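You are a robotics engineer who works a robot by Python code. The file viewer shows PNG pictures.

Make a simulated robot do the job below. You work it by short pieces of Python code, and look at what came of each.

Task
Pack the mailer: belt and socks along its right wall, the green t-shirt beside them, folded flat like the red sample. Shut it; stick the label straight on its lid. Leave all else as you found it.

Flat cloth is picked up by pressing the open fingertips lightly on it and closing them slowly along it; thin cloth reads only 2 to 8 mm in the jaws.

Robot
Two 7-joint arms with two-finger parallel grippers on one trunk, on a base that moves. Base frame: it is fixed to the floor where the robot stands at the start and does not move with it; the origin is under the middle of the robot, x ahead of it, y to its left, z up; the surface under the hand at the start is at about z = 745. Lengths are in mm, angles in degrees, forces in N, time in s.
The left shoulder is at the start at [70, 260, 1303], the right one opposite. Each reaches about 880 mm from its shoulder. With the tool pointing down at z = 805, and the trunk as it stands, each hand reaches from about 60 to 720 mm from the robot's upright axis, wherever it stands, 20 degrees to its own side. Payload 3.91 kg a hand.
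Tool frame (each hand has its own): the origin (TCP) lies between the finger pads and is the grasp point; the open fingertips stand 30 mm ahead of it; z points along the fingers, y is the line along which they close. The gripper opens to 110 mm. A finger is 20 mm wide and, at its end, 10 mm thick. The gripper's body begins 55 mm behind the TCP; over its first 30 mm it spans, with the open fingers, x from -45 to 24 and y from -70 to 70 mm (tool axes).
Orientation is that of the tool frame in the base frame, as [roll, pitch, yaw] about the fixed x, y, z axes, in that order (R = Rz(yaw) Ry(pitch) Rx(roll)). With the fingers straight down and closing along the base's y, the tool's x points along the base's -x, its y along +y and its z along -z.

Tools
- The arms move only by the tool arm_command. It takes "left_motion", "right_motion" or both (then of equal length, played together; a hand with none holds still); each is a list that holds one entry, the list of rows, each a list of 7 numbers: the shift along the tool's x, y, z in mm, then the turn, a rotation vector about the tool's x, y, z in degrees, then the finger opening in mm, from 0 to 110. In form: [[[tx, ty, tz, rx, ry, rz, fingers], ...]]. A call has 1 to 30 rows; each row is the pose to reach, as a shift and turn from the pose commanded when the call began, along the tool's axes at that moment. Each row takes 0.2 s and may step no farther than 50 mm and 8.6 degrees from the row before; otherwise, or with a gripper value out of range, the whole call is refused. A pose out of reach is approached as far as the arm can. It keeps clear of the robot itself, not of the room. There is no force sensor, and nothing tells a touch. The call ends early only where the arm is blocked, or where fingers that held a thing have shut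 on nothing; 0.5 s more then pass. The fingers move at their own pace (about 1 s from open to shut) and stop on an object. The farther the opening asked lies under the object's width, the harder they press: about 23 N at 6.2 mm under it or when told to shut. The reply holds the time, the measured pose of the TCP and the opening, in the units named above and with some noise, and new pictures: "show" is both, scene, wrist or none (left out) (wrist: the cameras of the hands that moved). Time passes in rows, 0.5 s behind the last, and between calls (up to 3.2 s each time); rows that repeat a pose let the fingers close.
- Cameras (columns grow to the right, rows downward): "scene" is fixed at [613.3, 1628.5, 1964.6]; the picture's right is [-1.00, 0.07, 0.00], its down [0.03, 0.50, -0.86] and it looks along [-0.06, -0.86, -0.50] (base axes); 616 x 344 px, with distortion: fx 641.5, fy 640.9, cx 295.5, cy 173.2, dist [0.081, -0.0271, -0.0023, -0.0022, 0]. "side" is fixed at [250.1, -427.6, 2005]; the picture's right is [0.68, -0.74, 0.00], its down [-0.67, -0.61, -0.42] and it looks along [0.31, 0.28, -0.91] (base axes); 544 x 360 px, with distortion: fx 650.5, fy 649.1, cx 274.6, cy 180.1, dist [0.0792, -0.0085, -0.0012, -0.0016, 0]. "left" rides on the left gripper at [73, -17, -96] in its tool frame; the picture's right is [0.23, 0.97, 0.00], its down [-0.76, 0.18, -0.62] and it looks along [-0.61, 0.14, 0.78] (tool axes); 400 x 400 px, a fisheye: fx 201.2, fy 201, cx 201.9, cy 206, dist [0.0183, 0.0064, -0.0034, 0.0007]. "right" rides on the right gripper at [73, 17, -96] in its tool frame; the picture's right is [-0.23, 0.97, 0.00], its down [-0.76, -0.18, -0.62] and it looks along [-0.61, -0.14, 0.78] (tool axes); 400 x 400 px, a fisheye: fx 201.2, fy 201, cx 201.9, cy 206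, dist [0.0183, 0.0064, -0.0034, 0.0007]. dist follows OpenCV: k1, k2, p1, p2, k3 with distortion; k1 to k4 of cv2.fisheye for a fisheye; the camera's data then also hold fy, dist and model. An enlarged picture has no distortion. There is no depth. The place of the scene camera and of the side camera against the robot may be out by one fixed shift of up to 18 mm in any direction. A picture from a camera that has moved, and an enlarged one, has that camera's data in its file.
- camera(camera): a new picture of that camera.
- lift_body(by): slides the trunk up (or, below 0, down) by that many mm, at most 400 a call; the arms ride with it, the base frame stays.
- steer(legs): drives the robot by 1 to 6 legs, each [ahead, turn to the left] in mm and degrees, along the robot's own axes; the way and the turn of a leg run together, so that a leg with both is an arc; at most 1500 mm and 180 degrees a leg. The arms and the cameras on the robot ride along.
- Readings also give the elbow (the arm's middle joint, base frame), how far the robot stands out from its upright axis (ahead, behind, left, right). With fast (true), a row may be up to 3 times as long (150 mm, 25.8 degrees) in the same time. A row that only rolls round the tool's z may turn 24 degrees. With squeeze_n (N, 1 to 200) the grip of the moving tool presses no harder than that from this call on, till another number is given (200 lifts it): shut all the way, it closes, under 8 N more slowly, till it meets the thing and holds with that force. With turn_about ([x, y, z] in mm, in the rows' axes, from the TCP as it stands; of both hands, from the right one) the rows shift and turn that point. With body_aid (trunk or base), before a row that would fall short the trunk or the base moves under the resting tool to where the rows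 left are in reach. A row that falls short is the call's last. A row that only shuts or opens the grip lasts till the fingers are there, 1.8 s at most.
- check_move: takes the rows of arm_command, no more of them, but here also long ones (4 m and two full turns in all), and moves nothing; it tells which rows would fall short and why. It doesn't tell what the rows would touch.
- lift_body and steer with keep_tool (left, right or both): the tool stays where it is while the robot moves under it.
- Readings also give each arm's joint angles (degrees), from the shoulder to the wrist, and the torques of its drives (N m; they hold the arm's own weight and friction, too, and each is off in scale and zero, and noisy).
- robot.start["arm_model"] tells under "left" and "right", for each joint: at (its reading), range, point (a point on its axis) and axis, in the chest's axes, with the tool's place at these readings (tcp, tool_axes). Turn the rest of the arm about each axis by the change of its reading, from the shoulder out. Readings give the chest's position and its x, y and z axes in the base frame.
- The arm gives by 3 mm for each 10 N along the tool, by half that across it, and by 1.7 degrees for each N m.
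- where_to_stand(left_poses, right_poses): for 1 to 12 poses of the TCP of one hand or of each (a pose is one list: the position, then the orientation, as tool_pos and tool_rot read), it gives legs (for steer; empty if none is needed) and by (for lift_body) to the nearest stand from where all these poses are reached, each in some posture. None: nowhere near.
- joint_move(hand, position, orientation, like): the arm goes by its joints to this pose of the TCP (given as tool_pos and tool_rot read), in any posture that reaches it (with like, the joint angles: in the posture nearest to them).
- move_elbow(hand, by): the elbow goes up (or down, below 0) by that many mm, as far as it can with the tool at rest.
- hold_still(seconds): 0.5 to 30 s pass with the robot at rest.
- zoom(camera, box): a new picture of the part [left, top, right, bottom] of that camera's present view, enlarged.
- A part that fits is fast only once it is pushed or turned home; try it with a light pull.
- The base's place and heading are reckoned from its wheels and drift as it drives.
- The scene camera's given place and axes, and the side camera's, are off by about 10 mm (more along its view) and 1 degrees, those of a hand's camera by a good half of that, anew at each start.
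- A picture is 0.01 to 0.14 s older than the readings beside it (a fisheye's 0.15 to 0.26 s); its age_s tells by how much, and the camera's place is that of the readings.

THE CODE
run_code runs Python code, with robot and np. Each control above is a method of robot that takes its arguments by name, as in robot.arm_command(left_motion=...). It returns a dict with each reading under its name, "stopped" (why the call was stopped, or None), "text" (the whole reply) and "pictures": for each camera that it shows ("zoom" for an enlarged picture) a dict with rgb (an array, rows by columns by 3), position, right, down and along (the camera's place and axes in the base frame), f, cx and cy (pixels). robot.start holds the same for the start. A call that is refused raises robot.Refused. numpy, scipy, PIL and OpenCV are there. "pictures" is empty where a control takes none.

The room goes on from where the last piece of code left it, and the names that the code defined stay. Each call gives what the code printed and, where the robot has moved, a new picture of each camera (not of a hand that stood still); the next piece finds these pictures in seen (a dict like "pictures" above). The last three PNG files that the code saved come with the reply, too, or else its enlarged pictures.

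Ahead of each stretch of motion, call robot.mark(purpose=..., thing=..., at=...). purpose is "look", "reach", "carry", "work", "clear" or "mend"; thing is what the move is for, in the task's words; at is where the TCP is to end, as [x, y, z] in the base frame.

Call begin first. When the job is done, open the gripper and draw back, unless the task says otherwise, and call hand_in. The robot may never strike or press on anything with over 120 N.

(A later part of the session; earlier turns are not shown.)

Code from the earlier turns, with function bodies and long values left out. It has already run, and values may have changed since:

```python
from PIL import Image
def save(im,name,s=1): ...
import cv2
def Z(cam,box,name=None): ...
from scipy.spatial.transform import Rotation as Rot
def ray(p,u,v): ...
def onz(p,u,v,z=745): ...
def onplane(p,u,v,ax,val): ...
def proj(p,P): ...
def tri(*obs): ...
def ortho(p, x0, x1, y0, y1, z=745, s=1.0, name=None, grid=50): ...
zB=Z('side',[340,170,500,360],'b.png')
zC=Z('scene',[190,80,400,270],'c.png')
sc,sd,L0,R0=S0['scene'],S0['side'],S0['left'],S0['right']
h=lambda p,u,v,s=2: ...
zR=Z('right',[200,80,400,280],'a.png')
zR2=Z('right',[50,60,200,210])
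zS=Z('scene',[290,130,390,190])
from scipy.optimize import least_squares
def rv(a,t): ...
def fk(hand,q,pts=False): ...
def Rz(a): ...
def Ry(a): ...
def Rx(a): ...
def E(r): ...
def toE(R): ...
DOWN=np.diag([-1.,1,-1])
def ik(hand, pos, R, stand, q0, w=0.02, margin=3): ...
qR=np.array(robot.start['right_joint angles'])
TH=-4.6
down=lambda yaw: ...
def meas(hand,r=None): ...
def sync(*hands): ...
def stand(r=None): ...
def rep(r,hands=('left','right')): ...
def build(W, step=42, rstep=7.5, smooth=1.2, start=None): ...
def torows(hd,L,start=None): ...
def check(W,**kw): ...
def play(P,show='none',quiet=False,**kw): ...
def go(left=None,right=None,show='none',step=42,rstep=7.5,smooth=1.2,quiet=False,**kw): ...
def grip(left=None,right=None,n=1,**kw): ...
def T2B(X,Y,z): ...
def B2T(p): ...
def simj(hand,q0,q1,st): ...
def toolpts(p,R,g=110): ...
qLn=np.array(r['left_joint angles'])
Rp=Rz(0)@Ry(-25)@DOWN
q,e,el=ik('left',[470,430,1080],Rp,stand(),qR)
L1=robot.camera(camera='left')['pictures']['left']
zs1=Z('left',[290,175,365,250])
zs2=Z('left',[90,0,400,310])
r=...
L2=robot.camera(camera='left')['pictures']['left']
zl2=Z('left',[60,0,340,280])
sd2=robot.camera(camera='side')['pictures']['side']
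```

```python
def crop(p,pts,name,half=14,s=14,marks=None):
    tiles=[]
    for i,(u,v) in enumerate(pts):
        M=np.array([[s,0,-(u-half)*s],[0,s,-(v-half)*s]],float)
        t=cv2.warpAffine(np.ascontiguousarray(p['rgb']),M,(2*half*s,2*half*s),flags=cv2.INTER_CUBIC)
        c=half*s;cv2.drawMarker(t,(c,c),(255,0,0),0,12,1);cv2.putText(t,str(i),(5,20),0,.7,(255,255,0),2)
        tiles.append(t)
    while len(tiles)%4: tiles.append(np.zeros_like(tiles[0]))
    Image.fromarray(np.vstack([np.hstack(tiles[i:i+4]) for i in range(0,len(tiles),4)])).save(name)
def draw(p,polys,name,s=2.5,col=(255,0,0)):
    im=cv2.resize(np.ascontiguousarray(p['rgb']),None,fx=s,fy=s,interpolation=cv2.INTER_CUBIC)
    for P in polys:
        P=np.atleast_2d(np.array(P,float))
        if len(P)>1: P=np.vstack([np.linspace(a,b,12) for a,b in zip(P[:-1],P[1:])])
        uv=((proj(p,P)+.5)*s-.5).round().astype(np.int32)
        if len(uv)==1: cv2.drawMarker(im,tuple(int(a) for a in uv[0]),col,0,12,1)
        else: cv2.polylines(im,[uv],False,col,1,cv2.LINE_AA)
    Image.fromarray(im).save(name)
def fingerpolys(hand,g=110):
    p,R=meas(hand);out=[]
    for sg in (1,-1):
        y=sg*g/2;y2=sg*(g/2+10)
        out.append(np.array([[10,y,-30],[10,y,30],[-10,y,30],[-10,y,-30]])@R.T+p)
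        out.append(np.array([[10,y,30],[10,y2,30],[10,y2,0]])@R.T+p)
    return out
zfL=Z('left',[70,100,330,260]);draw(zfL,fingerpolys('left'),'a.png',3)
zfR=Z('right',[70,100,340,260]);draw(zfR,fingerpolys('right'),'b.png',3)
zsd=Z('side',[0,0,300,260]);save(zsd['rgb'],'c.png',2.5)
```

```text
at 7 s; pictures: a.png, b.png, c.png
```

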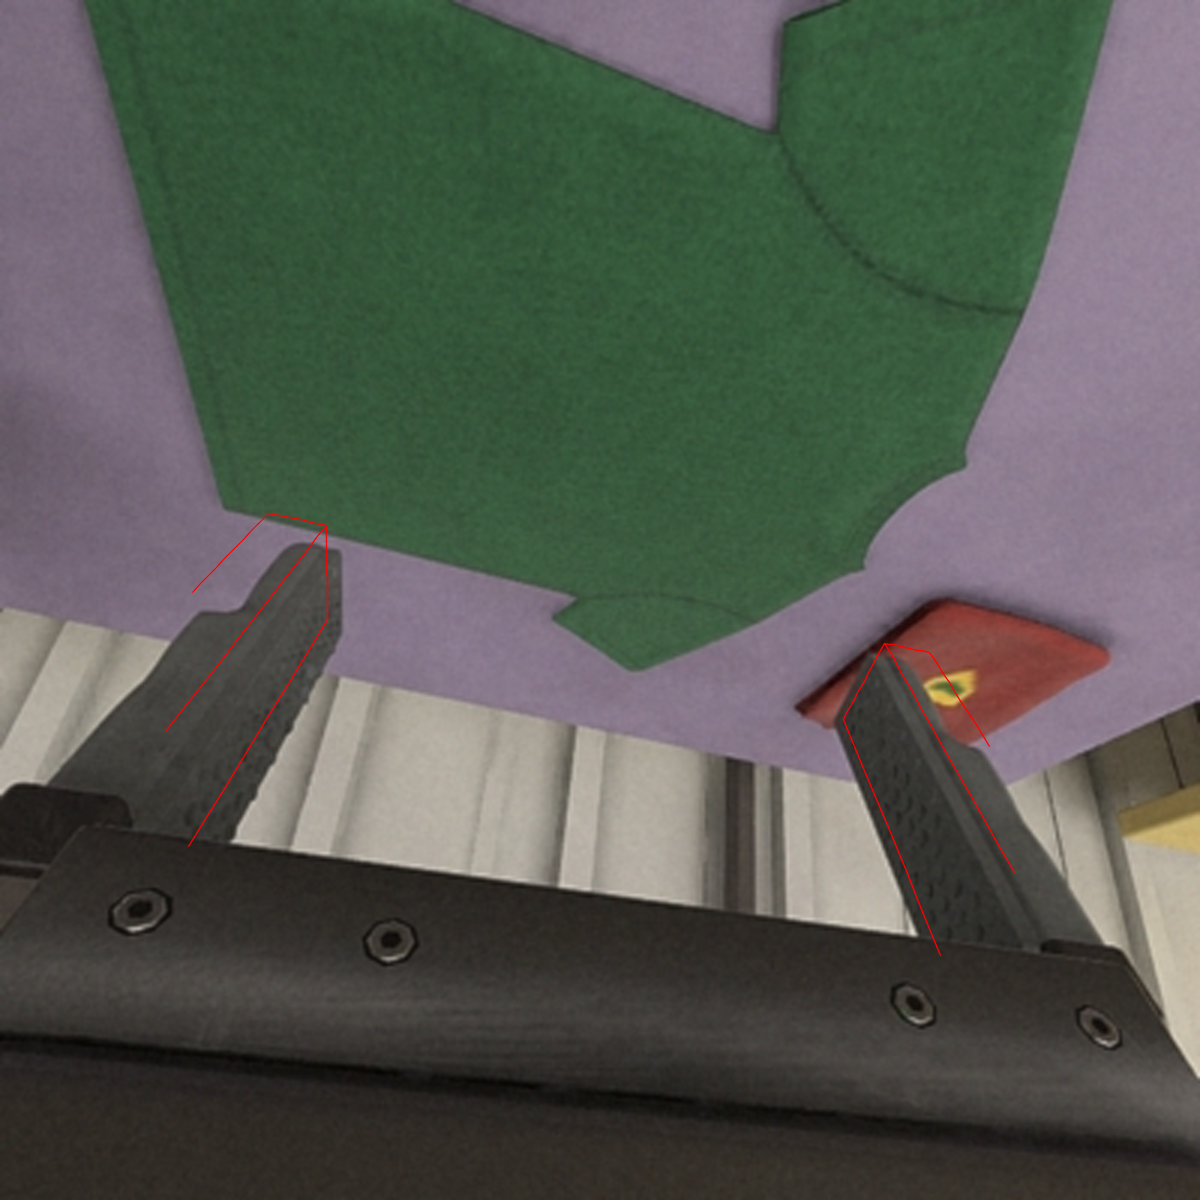

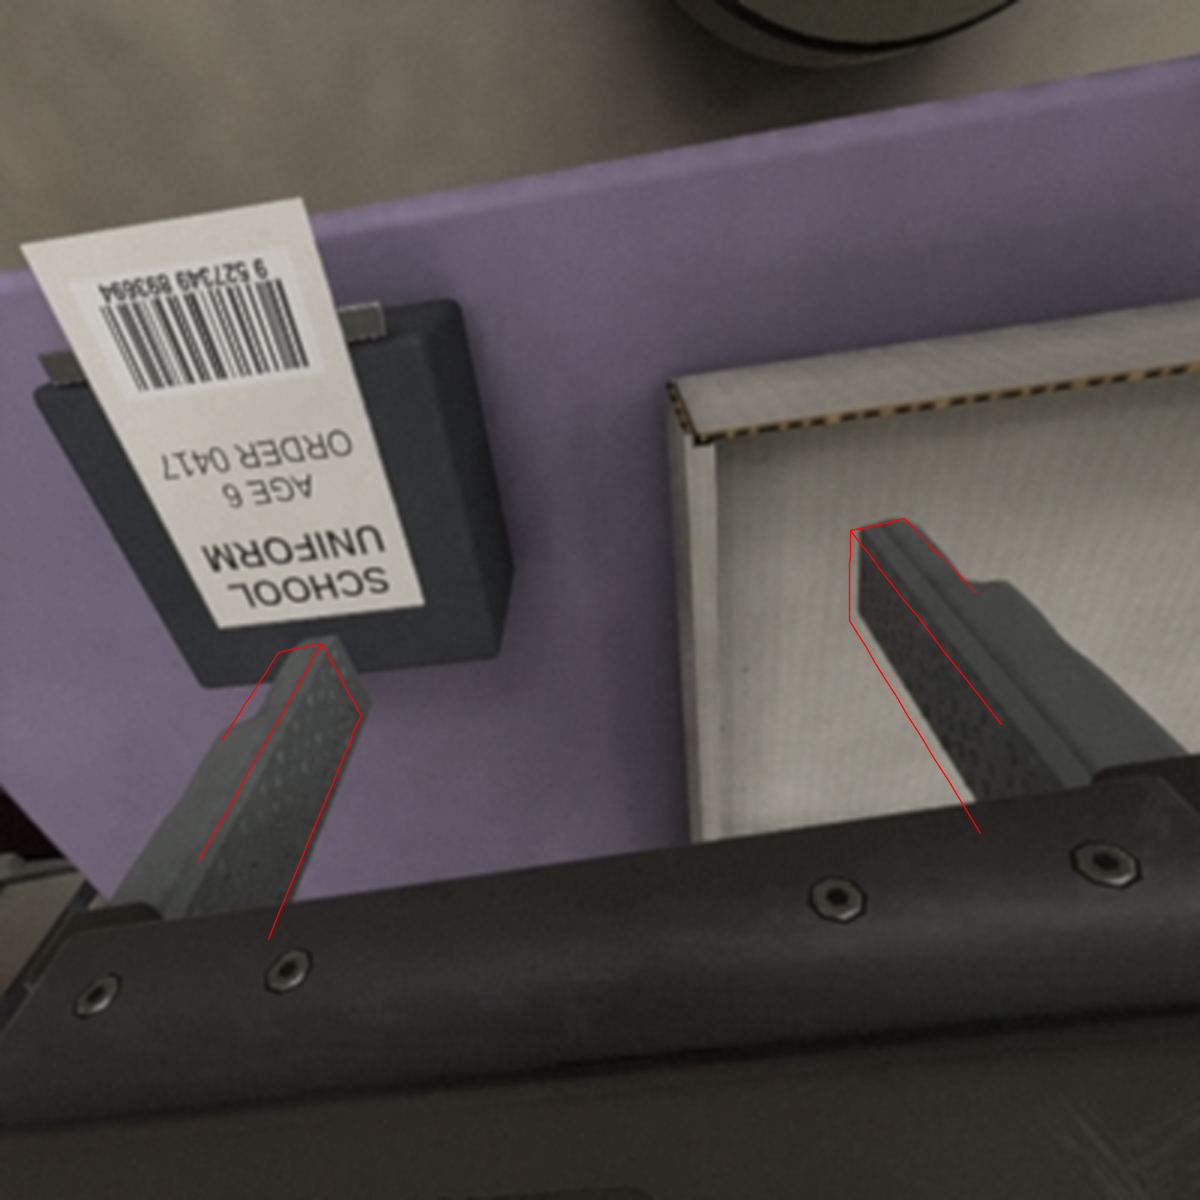

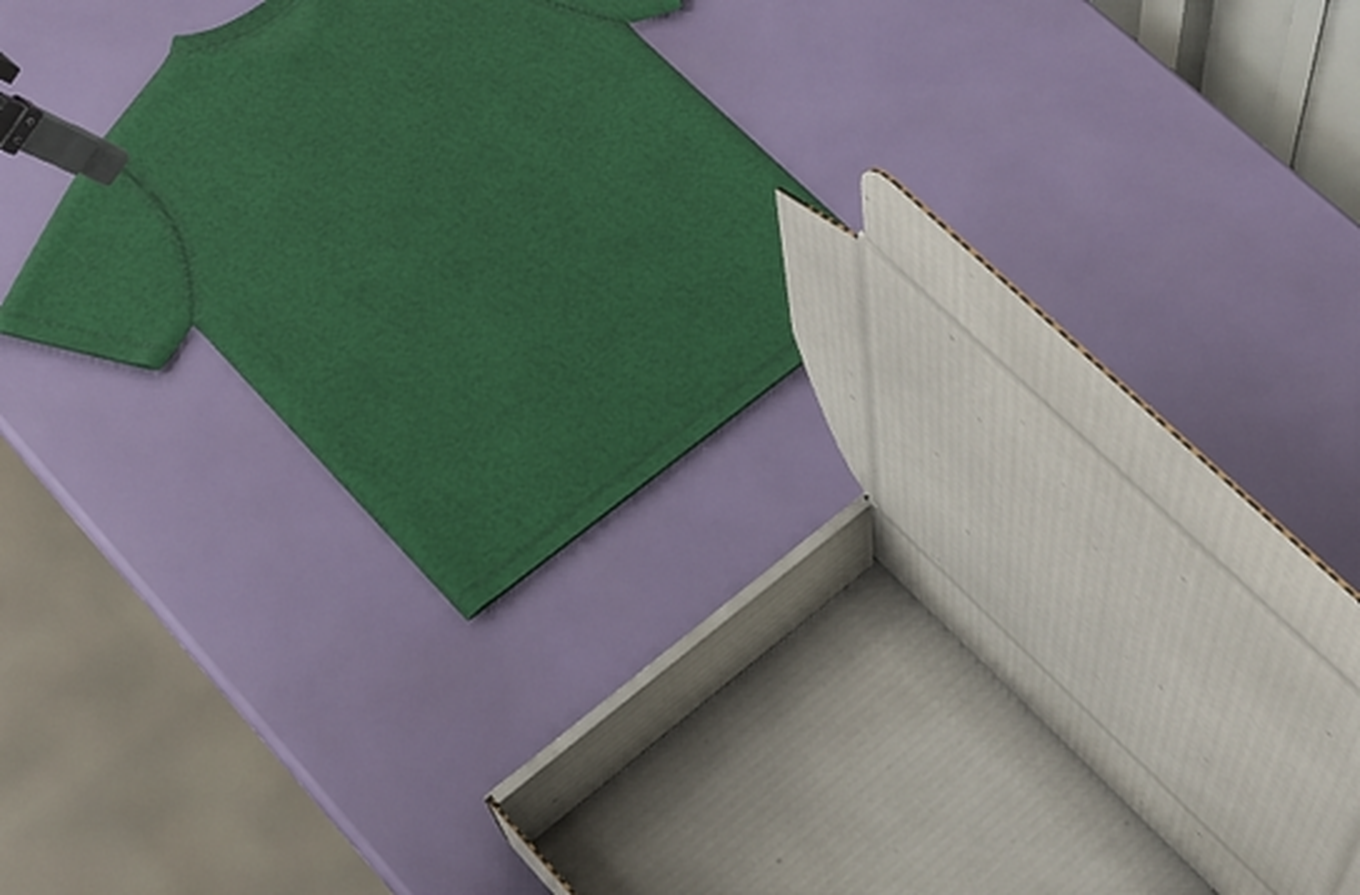

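```python
zsc=Z('scene',[200,130,380,270]);save(zsc['rgb'],'a.png',2.5)
zsc2=Z('scene',[160,215,400,344]);save(zsc2['rgb'],'b.png',2.5)
zsd2=Z('side',[120,200,420,360]);save(zsd2['rgb'],'c.png',2.5)
print(zs1['along'],L1['along'])
```

```text
[ 0.9  0.1 -0.4] [ 0.9  0.1 -0.4]
at 7 s; pictures: a.png, b.png, c.png
```

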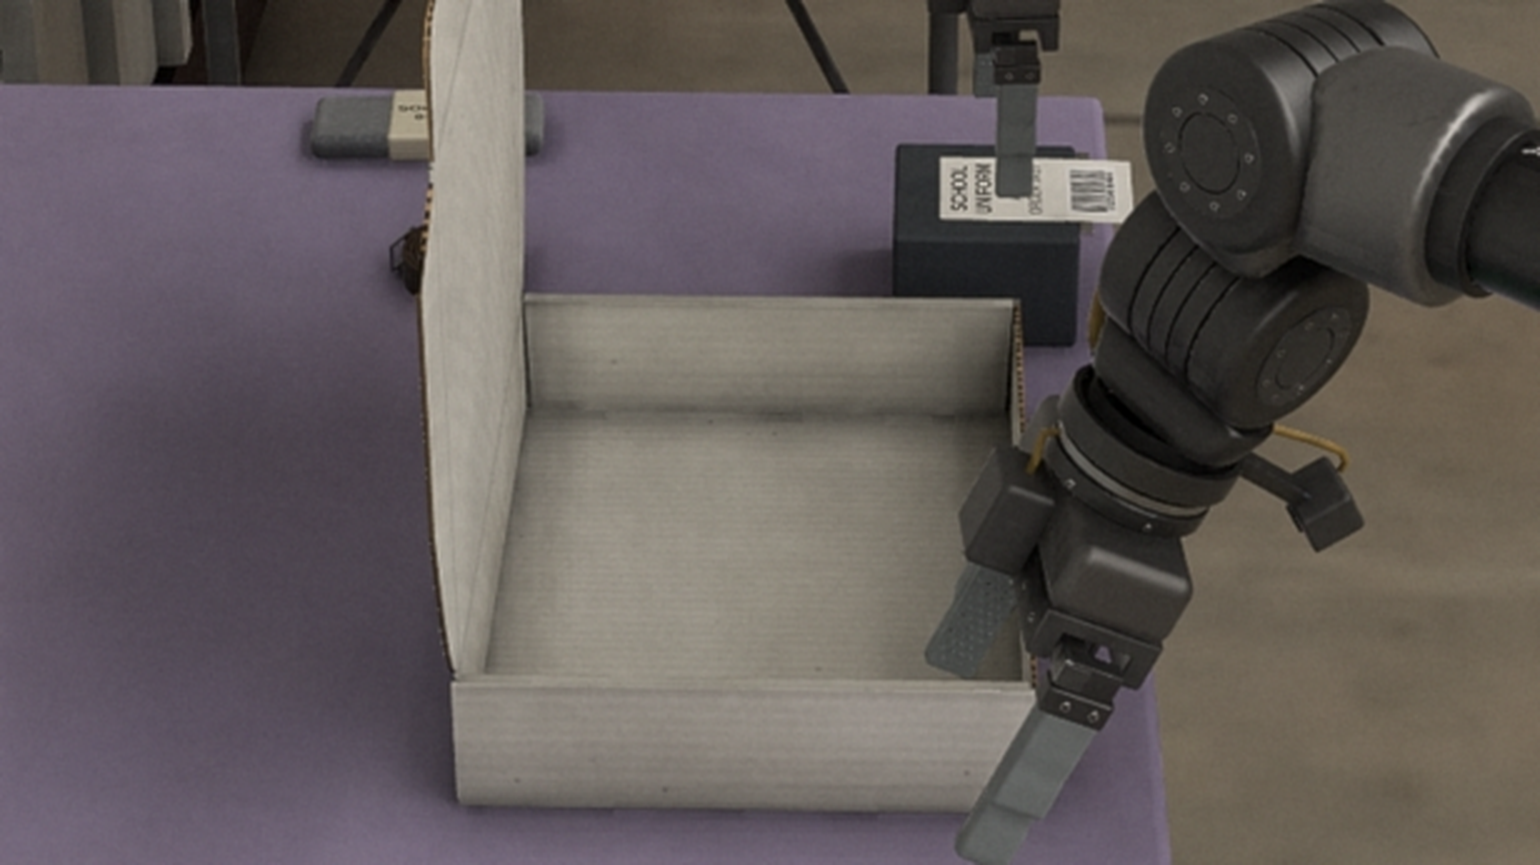

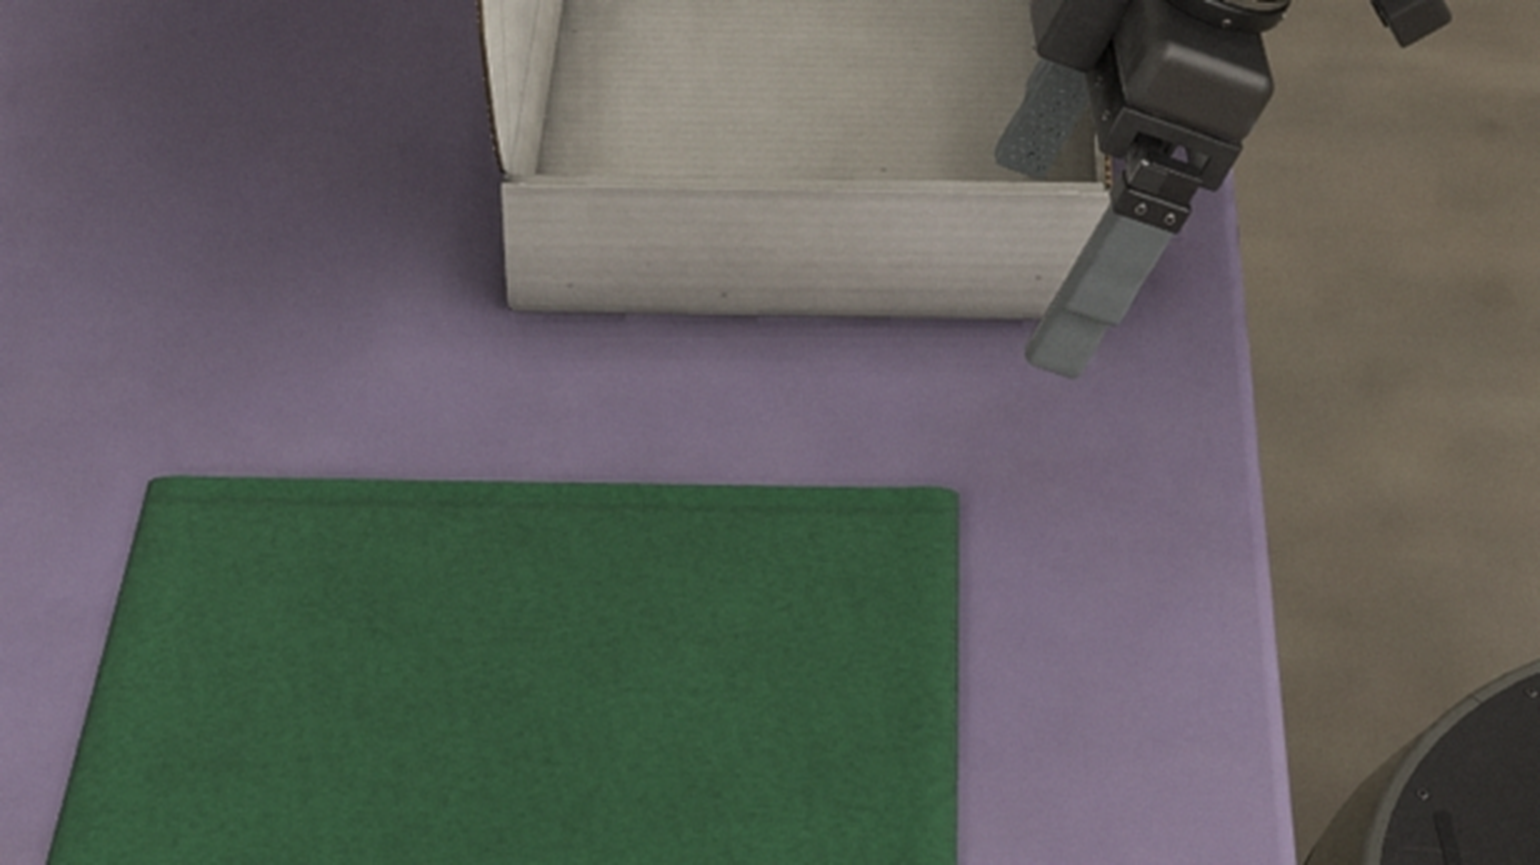

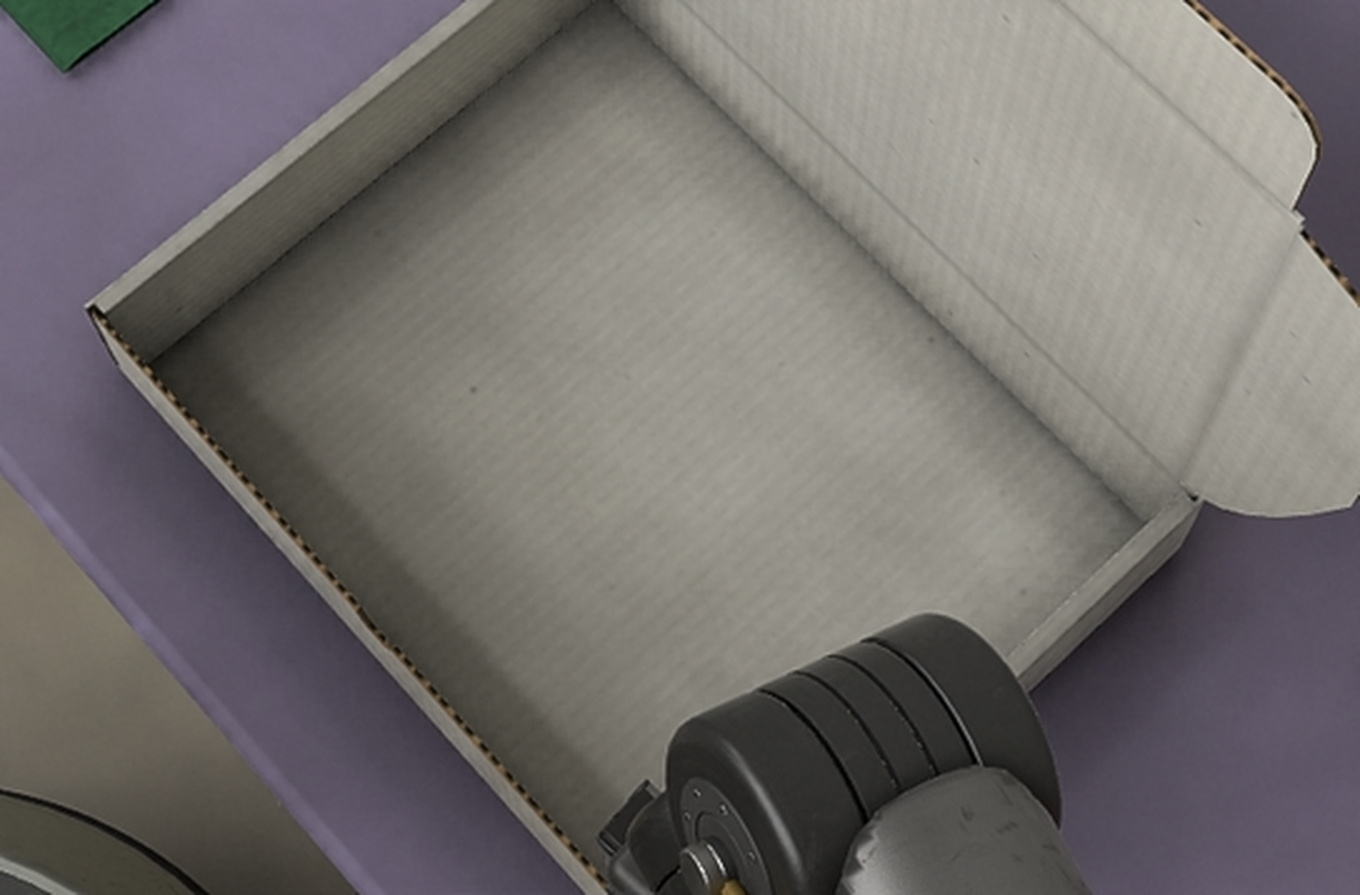

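```python
COR={k:np.zeros(6) for k in ('left','right','side','scene')}
def fix(p,cam,c=None):
    c=COR[cam] if c is None else c
    A=np.array([p['right'],p['down'],p['along']],float).T
    U,_,Vt=np.linalg.svd(A);A=U@Vt
    A2=A@Rot.from_rotvec(np.radians(c[:3])).as_matrix()
    q=dict(p);q['position']=np.array(p['position'])+A@c[3:];q['right'],q['down'],q['along']=A2.T
    return q
OBS=[];KN={}
def ob(name,cam,p,u,v,s,w=1.0): OBS.append((name,cam,p,(u+.5)/s-.5,(v+.5)/s-.5,w))
for a in [('hemN','side',zsd,469,615,2.5),('hemN','left',L0,718,334,2.5),('hemN','left',zs2,279,40,2.5),('hemN','left',zl2,316,209,2.5),('hemN','scene',zsc2,959,492,2.5),
 ('hemF','left',zfL,224,508,3),('hemF','scene',zsc2,150,480,2.5),('hemF','left',L1,112,157,1,.5),
 ('apN','side',zsd,194,324,2.5),('apN','left',zs2,718,268,2.5),('apN','left',zl2,555,306,2.5),('apN','left',L0,983,484,2.5,.5),
 ('cuN','side',zsd,160,368,2.5,.5),('cuN','left',zs2,752,195,2.5,.5),('cuN','left',zl2,557,270,2.5,.5),
 ('coN','side',zsd,174,37,2.5),('coN','left',zs1,367,198,2.5),('coN','left',zfL,966,467,3),
 ('apF','side',zsd,628,22,2.5),('apF','left',zfL,574,598,3),('apF','left',zs2,528,473,2.5),
 ('BLt','side',zsd,864,496,2.5),('BLt','scene',zsc2,501,183,2.5),('BLt','left',zs2,229,390,2.5),('BLt','left',zl2,261,380,2.5),
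 ('BLb','scene',zsc2,508,309,2.5),('BLb','left',zs2,256,348,2.5),('BLb','left',zl2,281,356,2.5),
 ('FLt','side',zsd,485,798,2.5),('FLt','scene',zC,756,587,2),('FLt','left',L0,528,70,2.5),
 ('wLtip','side',zsd,777,189,2.5),('wLtip','left',zl2,200,526,2.5),('wLtip','left',zs2,133,656,2.5),
 ('lab1','right',zR2,309,374,2.5),('lab1','scene',zS,712,302,2),('lab2','right',zR2,660,315,2.5),('lab2','scene',zS,720,416,2),
 ('lab3','right',zR2,813,822,2.5),('lab3','scene',zS,358,408,2),('lab4','right',zR2,556,851,2.5),('lab4','scene',zS,360,294,2),
 ('FRt','right',zfR,695,443,3),('FRt','scene',zsc,1019,300,2.5),
 ('BRt','side',zsd2,1198,499,2.5),('BRt','scene',zsc,524,293,2.5),
 ('BLfl','side',zsd,876,560,2.5),('BLfl','right',zR,617,831,2.5,.5),
 ('spot','side',zsd2,473,389,2.5),('spot','left',L0,228,271,2.5),('spot','scene',zsc,819,668,2.5,0.01),
 ('wRtip','side',zB,654,300,2),('wRtip','scene',zC,447,97,2)]: ob(*a)
pL,RL=meas('left');pR,RR=meas('right')
KN['fL1']=pL+RL@[0,63,30];ob('fL1','scene',zsc2,1050,368,2.5)
KN['fL2']=pL+RL@[0,-55,30];ob('fL2','scene',zsc2,1016,168,2.5);
KN['fL3']=pL+RL@[0,-60,30];ob('fL3','side',zsd,120,169,2.5,.6)
KN['fR1']=pR+RR@[0,63,30];ob('fR1','scene',zS,496,368,2)
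p0,R0_=meas('left',robot.start);KN['fL0']=p0+R0_@[0,63,30];ob('fL0','scene',zC,624,620,2)
# fingertips in the hand cameras
KN['a1']=pL+RL@[-9,-55,29];ob('a1','left',zfL,341,630,3,.7)
KN['a2']=pL+RL@[-9,55,29];ob('a2','left',zfL,836,722,3,.7)
KN['b1']=pR+RR@[-9,-55,29];ob('b1','right',zfR,369,703,3,.7)
KN['b2']=pR+RR@[-9,55,29];ob('b2','right',zfR,858,610,3,.7)
def bundle(verbose=True,extra=None):
    names=sorted({o[0] for o in OBS if o[0] not in KN});cams=list(COR)
    X0=[tri(*[(fix(o[2],o[1]),o[3],o[4]) for o in OBS if o[0]==n])[0] for n in names]
    x0=np.r_[np.concatenate([COR[c] for c in cams]),np.ravel(X0)]
    rays=[]
    for o in OBS:
        _,d=ray(o[2],o[3],o[4]);A=np.array([o[2]['right'],o[2]['down'],o[2]['along']],float).T;U,_,Vt=np.linalg.svd(A);A=U@Vt
        rays.append((A,A.T@d))
    def f(x,full=False):
        C={c:x[6*i:6*i+6] for i,c in enumerate(cams)};X=dict(zip(names,x[24:].reshape(-1,3)));X.update(KN);res=[];Rm={c:Rot.from_rotvec(np.radians(C[c][:3])).as_matrix() for c in cams}
        for o,(A,dc) in zip(OBS,rays):
            d=A@Rm[o[1]]@dc;v=X[o[0]]-(np.array(o[2]['position'])+A@C[o[1]][3:]);n=np.linalg.norm(v)
            sig=0.6+n*(0.002 if o[1] in('left','right') else 0.0005)
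            res.append((v-d*(v@d))/sig*o[5])
        if full: return res,X
        for c in cams:
            hd=c in('left','right');res.append(C[c][:3]/(0.6 if hd else 1));res.append(C[c][3:]/(4 if hd else 15))
        if extra: res.append(extra(X))
        return np.concatenate(res)
    s=least_squares(f,x0,loss='soft_l1')
    for i,c in enumerate(cams): COR[c]=s.x[6*i:6*i+6]
    res,X=f(s.x,True)
    if verbose:
        for c in cams: print(c,np.round(COR[c],2).tolist())
        for n in X: print(n,X[n],'T',B2T(X[n]),[(o[1][:2],round(float(np.linalg.norm(r)),1)) for o,r in zip(OBS,res) if o[0]==n])
    return X
flat=lambda X: np.r_[[(X[n][2]-X['hemN'][2])/1.5 for n in('hemF','apN','cuN','coN','apF')],[(X[n][2]-X['BLt'][2])/1 for n in('FLt','FRt','BRt')]]
PX=bundle(extra=flat)
```

```text
left [-0.79, 0.51, 0.68, -2.09, -2.78, -12.4]
right [-0.14, -0.08, -0.41, -1.82, 1.8, -1.51]
side [0.51, 0.2, 0.14, -7.06, -1.2, 3.56]
scene [0.31, -0.39, -0.06, -1.32, 7.84, -6.18]
BLb [692.4  54.3 753.8] T [685.8 109.6 753.8] [('sc', 1.0), ('le', 0.3), ('le', 2.1)]
BLfl [687.2  39.5 749.9] T [681.8  94.5 749.9] [('si', 0.0), ('ri', 0.0)]
BLt [692.   50.  820.9] T [685.8 105.4 820.9] [('si', 2.7), ('sc', 0.8), ('le', 3.7), ('le', 0.3)]
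BRt [ 656.7 -329.4  820.9] T [ 681.  -275.7  820.9] [('si', 0.2), ('sc', 0.3)]
FLt [405.9  72.  821.4] T [398.8 104.4 821.4] [('si', 0.8), ('sc', 0.7), ('le', 0.2)]
FRt [ 376.2 -303.   821. ] T [ 399.3 -271.8  821. ] [('ri', 0.4), ('sc', 0.8)]
apF [879.3 457.9 750. ] T [839.8 526.9 750. ] [('si', 0.8), ('le', 1.2), ('le', 0.8)]
apN [510.  490.9 750.3] T [469.  530.2 750.3] [('si', 2.0), ('le', 1.9), ('le', 0.7), ('le', 1.2)]
coN [657.2 684.9 750.3] T [600.2 735.4 750.3] [('si', 1.1), ('le', 56.4), ('le', 1.0)]
cuN [475.5 477.8 749.9] T [435.7 514.4 749.9] [('si', 0.5), ('le', 0.3), ('le', 0.4)]
hemF [851.4 166.3 749.3] T [835.3 234.1 749.3] [('le', 0.1), ('sc', 0.3), ('le', 0.8)]
hemN [488.8 198.7 749.8] T [471.3 237.2 749.8] [('si', 1.2), ('le', 1.5), ('le', 1.4), ('le', 0.8), ('sc', 0.4)]
lab1 [ 289.  -465.4  819.7] T [ 325.4 -440.7  819.7] [('ri', 0.1), ('sc', 0.1)]
lab2 [ 296.7 -390.3  819.4] T [ 327.  -365.3  819.4] [('ri', 0.0), ('sc', 0.0)]
lab3 [ 410.  -402.2  819.5] T [ 440.9 -368.1  819.5] [('ri', 0.2), ('sc', 0.3)]
lab4 [ 402.3 -478.4  819.2] T [ 439.3 -444.6  819.2] [('ri', 0.2), ('sc', 0.3)]
spot [504.8 -53.2 748.5] T [507.4 -12.6 748.5] [('si', 0.2), ('le', 0.2), ('sc', 0.0)]
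wLtip [ 694.5  102.6 1069.9] T [ 684.   158.  1069.9] [('si', 0.2), ('le', 1.5), ('le', 1.7)]
wRtip [ 652.9 -381.5 1069.8] T [ 681.4 -328.  1069.8] [('si', 0.3), ('sc', 0.5)]
fL1 [ 483.3  493.3 1052.6] T [ 442.1  530.4 1052.6] [('sc', 0.7)]
fL2 [ 483.   375.3 1052.2] T [ 451.4  412.8 1052.2] [('sc', 0.8)]
fL3 [ 483.   370.3 1052.2] T [ 451.8  407.8 1052.2] [('si', 0.5)]
fR1 [ 382.  -273.3  905.4] T [ 402.7 -241.8  905.4] [('sc', 0.8)]
fL0 [520.  153.6 855.2] T [506.  194.8 855.2] [('sc', 0.6)]
a1 [ 490.8  375.2 1056.9] T [ 459.1  413.4 1056.9] [('le', 1.3)]
a2 [ 491.   485.2 1057.3] T [ 450.5  523.  1057.3] [('le', 1.1)]
b1 [ 390.4 -391.3  906.4] T [ 420.5 -358.8  906.4] [('ri', 0.0)]
b2 [ 391.  -281.3  906.4] T [ 412.3 -249.1  906.4] [('ri', 0.1)]
at 7 s; pictures: none, as the robot has not moved
```

```python
OBS[:]=[o for o in OBS if not(o[0]=='coN' and o[2] is zs1)]
ob('coF','left',zs1,367,198,2.5);ob('coF','left',zfL,866,569,3);ob('coN','left',zs2,729,433,2.5)
PX=bundle(False,extra=flat)
for c in COR: print(c,np.round(COR[c],2).tolist())
for n in ('hemN','hemF','coN','coF','FLt','BLt','FRt','BRt','BLb','spot'): print(n,PX[n],B2T(PX[n]))
belt=onz(*h(fix(zB,'side'),738,575),z=775);print('belt',belt,[onz(*h(fix(zB,'side'),u,v),z=775) for u,v in((701,498),(768,648),(795,519),(822,574))])
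print('socks',[onz(*h(fix(zsc,'scene'),u,v,2.5),z=z) for u,v,z in((315,97,770),(543,95,770),(312,156,748),(540,155,748))])
robot.mark(purpose='reach',thing='belt',at=[float(belt[0]),float(belt[1]),778])
r=robot.steer(legs=[[185,-8]]);rep(r);sync();print(r['robot x, y, heading'])
```

```text
left [-0.61, 0.47, 0.67, -1.78, -2.43, -11.45]
right [-0.15, -0.0, -0.49, -1.99, 1.82, -1.44]
side [0.42, -0.09, 0.04, -1.38, -3.49, 6.98]
scene [0.32, -0.38, -0.18, -1.87, 8.46, -4.34]
hemN [488.4 198.8 750. ] [470.9 237.3 750. ]
hemF [850.4 166.6 749. ] [834.3 234.3 749. ]
coN [652.4 685.7 750.8] [595.3 735.8 750.8]
coF [752.7 666.7 762.6] [696.8 725.  762.6]
FLt [406.   72.2 821.4] [398.9 104.6 821.4]
BLt [691.4  50.7 820.9] [685.1 105.9 820.9]
FRt [ 376.3 -303.   821. ] [ 399.3 -271.8  821. ]
BRt [ 657.  -327.9  821. ] [ 681.2 -274.2  821. ]
BLb [691.9  54.4 753.4] [685.3 109.7 753.4]
spot [504.6 -52.7 748.8] [507.2 -12.  748.8]
belt [ 693.1 -484.4  775. ] [array([ 712.4, -447.7,  775. ]), array([ 673.6, -516.5,  775. ]), array([ 735.6, -488.9,  775. ]), array([ 721.8, -515. ,  775. ])]
socks [array([ 793.9, -679.7,  770. ]), array([ 645.5, -673.2,  770. ]), array([ 795.4, -639.3,  748. ]), array([ 648.3, -631.5,  748. ])]
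left [ 708.8  347.6 1080.1] [179.8  25.  171.8] w 110.0 q [ 98  72 -95 126 -76 -16 142] elb [480.0, 563.0, 1320.0]
right [ 513.7 -398.6  936. ] [180.    0.  171.7] w 110.0 q [  81   55 -102  126  -77  -15  161] elb [414.0, -602.0, 1258.0]
t 9.3 stand [ 182.9  -12.    -8.1 1301.6]
[185.8, -12.0, -7.9]
at 9 s; pictures: scene, right, left, side
```

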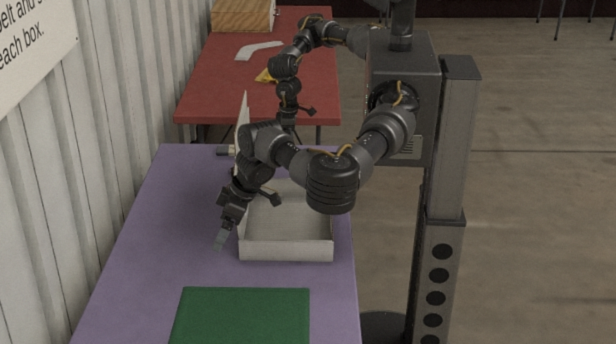

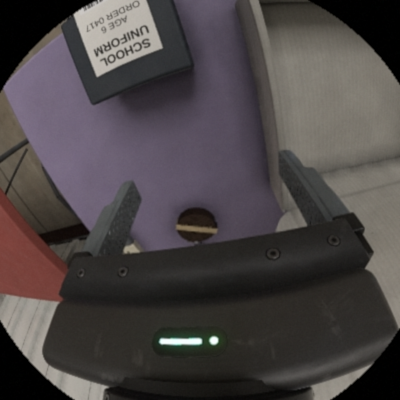

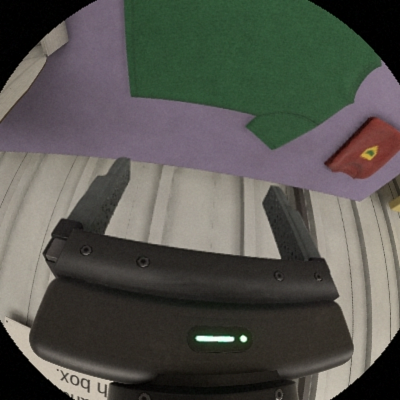

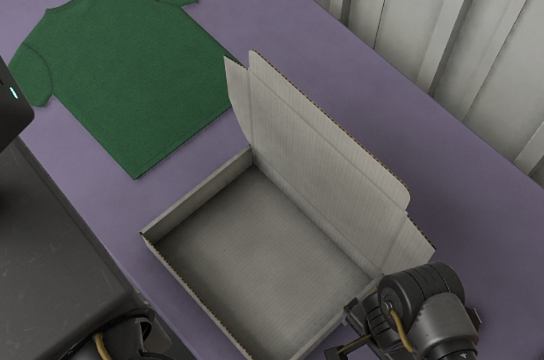

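```python
def ZZ(cam,box,name=None,s=2.5):
    p=fix(Z(cam,box),cam)
    if name: save(p['rgb'],name,s)
    return p
def CC(cam): return fix(robot.camera(camera=cam)['pictures'][cam],cam)
zb1=ZZ('right',[150,175,240,265],'a.png')
zs3=ZZ('left',[310,100,400,195])
_=ortho(zs3,740,1080,660,1000,z=763,name='b.png',s=3)
R1=CC('right')
bx=[PX[n] for n in ('FLt','BLt','BRt','FRt','FLt')]
draw(R1,[bx,[PX[n] for n in('lab1','lab2','lab3','lab4','lab1')],[belt]],'c.png')
```

```text
at 9 s; pictures: a.png, b.png, c.png
```

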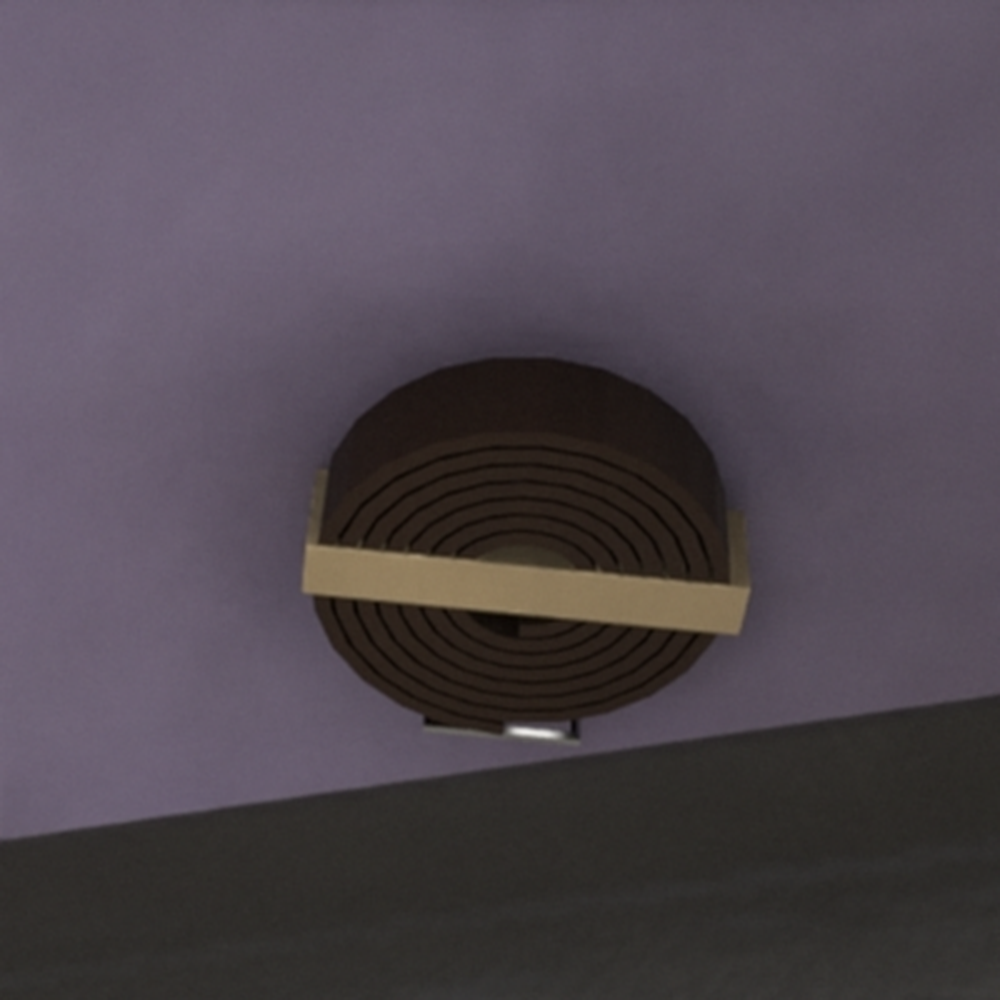

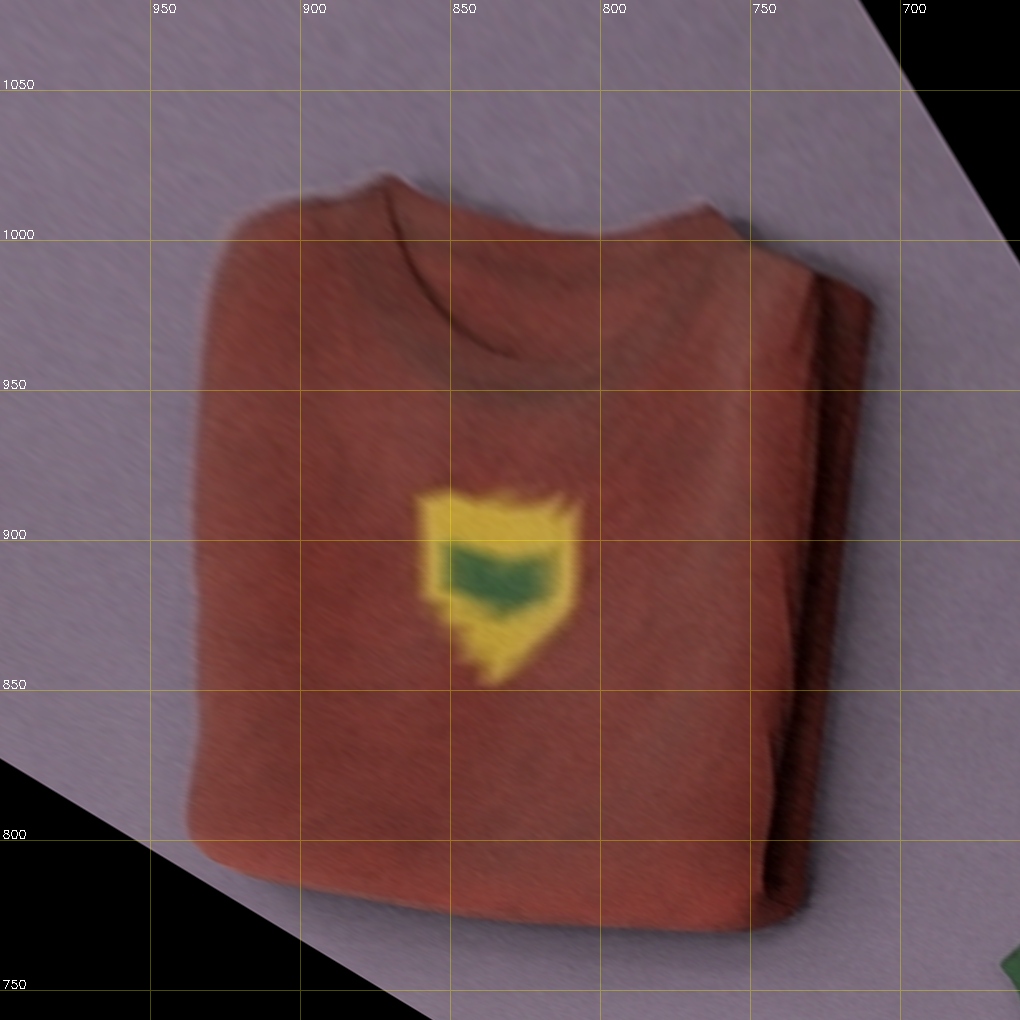

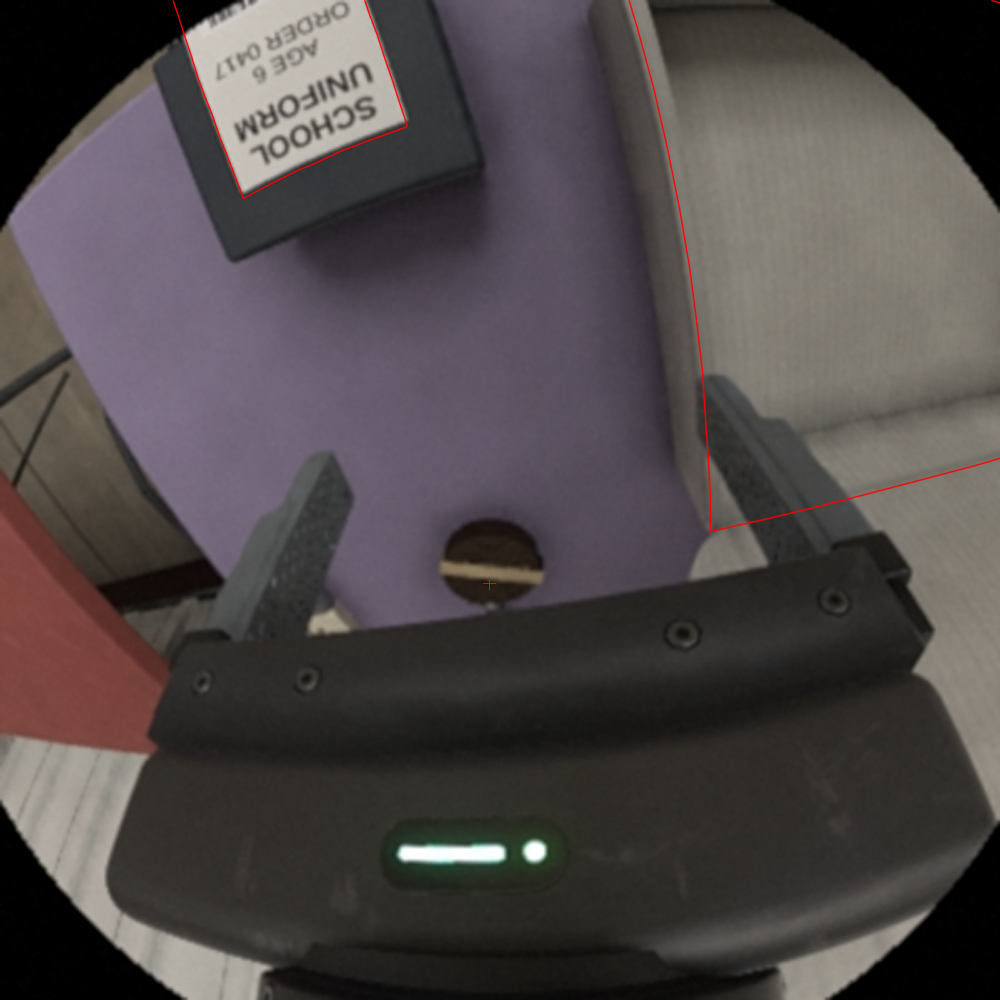

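```python
zBf=fix(zB,'side')
a=tri(h(zBf,701,498),h(zb1,745,610,2.5));b=tri(h(zBf,768,648),h(zb1,305,567,2.5));print(a,b)
belt=(a[0]+b[0])/2;print(belt,np.linalg.norm(a[0]-b[0]))
print('near bottom',onz(*h(zb1,530,358,2.5),z=745),'near top',onz(*h(zb1,530,433,2.5),z=belt[2]),'buckle',onz(*h(zb1,424,727,2.5),z=belt[2]),onz(*h(zb1,580,742,2.5),z=belt[2]))
check({'right':[([600,-480,930],down(-5)),([belt[0],belt[1],900],down(0))]})
for zc_ in (1303,1250,1200):
    st=stand()[:3]+(zc_,)
    for nm,p,R in [('belt',[693,-484,780],down(0)),('socks',[705,-655,778],down(TH)),('bp',[440,-300,780],down(70)),('bp up',[440,-300,890],down(70)),('sp',[560,-285,780],down(TH))]:
        print(zc_,nm,*ik('right',p,R,st,qR))
```

```text
(array([ 717.8, -448.1,  760.4]), [0.1, 0.1]) (array([ 677.9, -517.5,  762. ]), [0.1, 0.1])
[ 697.9 -482.8  761.2] 80.10353890046473
near bottom [ 660.3 -467.7  745. ] near top [ 663.4 -468.6  761.2] buckle [ 725.4 -515.4  761.2] [ 740.1 -489.1  761.2]
7 rows: every row is in reach
1303 belt [  73.3   31.5 -119.9   55.9  -49.6    7.9  113.2] 0.0 [ 506.  -496.7 1191.4]
1303 socks [  64.3   26.4 -144.    12.1  -30.2   45.7  114.1] 16.5 [ 493.3 -471.8 1130.3]
1303 bp [  61.1   37.7 -115.5  118.4  -59.9  -40.    87. ] 0.0 [ 454.1 -524.2 1138.4]
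1303 bp up [  71.4   37.9 -107.9  138.   -81.   -31.6  111.8] 0.0 [ 480.3 -528.  1193.3]
1303 sp [  64.5   30.6 -107.1   99.   -62.8  -26.1  151.9] 0.0 [ 492.9 -487.2 1148.5]
1250 belt [  78.2   36.2 -115.1   65.   -56.9    4.1  114.1] 0.0 [ 496.8 -521.7 1171.5]
1250 socks [  70.8   27.3 -144.    15.   -39.9   48.   107.3] 3.4 [ 507.8 -479.2 1113.3]
1250 bp [  64.6   38.6 -110.3  127.9  -72.3  -37.7   98.9] 0.0 [ 461.8 -529.6 1106.1]
1250 bp up [ 102.1   24.6 -144.   141.   -46.   -24.7  111.7] 13.0 [ 541.3 -467.7 1299.6]
1250 sp [  69.7   32.2 -104.9  107.4  -70.   -23.9  159.7] 0.0 [ 500.2 -497.6 1126.1]
1200 belt [  82.7   39.4 -111.5   71.4  -63.4    2.7  115.6] 0.0 [ 488.7 -538.  1149.7]
1200 socks [  82.7   33.  -144.    33.   -43.9   40.5  107.6] 0.1 [ 507.1 -513.1 1134. ]
1200 bp [  70.1   38.2 -107.6  136.8  -80.7  -32.4  110.3] 0.0 [ 476.9 -528.8 1083.8]
1200 bp up [ 112.1   25.  -144.   141.   -44.   -11.   110.7] 32.6 [ 526.5 -468.  1308.8]
1200 sp [  75.2   33.2 -103.1  114.5  -75.5  -20.   166.7] 0.0 [ 507.3 -504.1 1108.2]
at 9 s; pictures: scene, side
```

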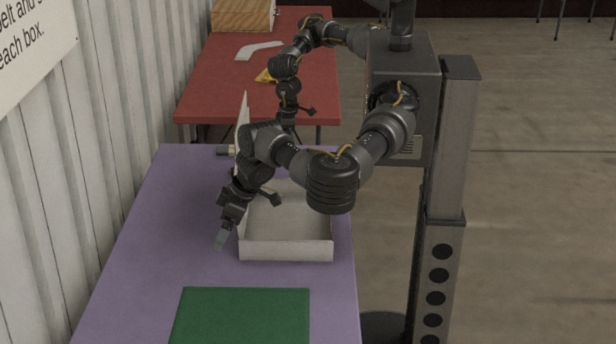

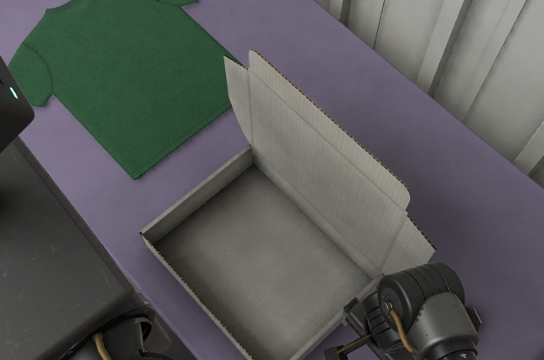

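```python
r=go(right=[([590,-480,925],down(0),105),([belt[0]-3,belt[1],850],down(5),100)])
R2=CC('right')
zb2=ZZ('right',[20,60,300,300],'a.png')
circ=lambda c,r_:[[c[0]+r_*np.cos(t),c[1]+r_*np.sin(t),c[2]] for t in np.linspace(0,2*np.pi,25)]
draw(R2,[circ(belt,38)],'b.png')
```

```text
right [ 695.4 -483.2  849.5] [ 179.9    0.1 -175. ] w 101.0 q [  80   37 -113   67  -59    3  110] elb [495.0, -529.0, 1233.0]
t 11.2 stand [ 184.4  -12.5   -8.1 1302.2]
dev {'right': array([ 0.5, -0.4, -0.5])}
at 11 s; pictures: scene, right, side, a.png, b.png
```

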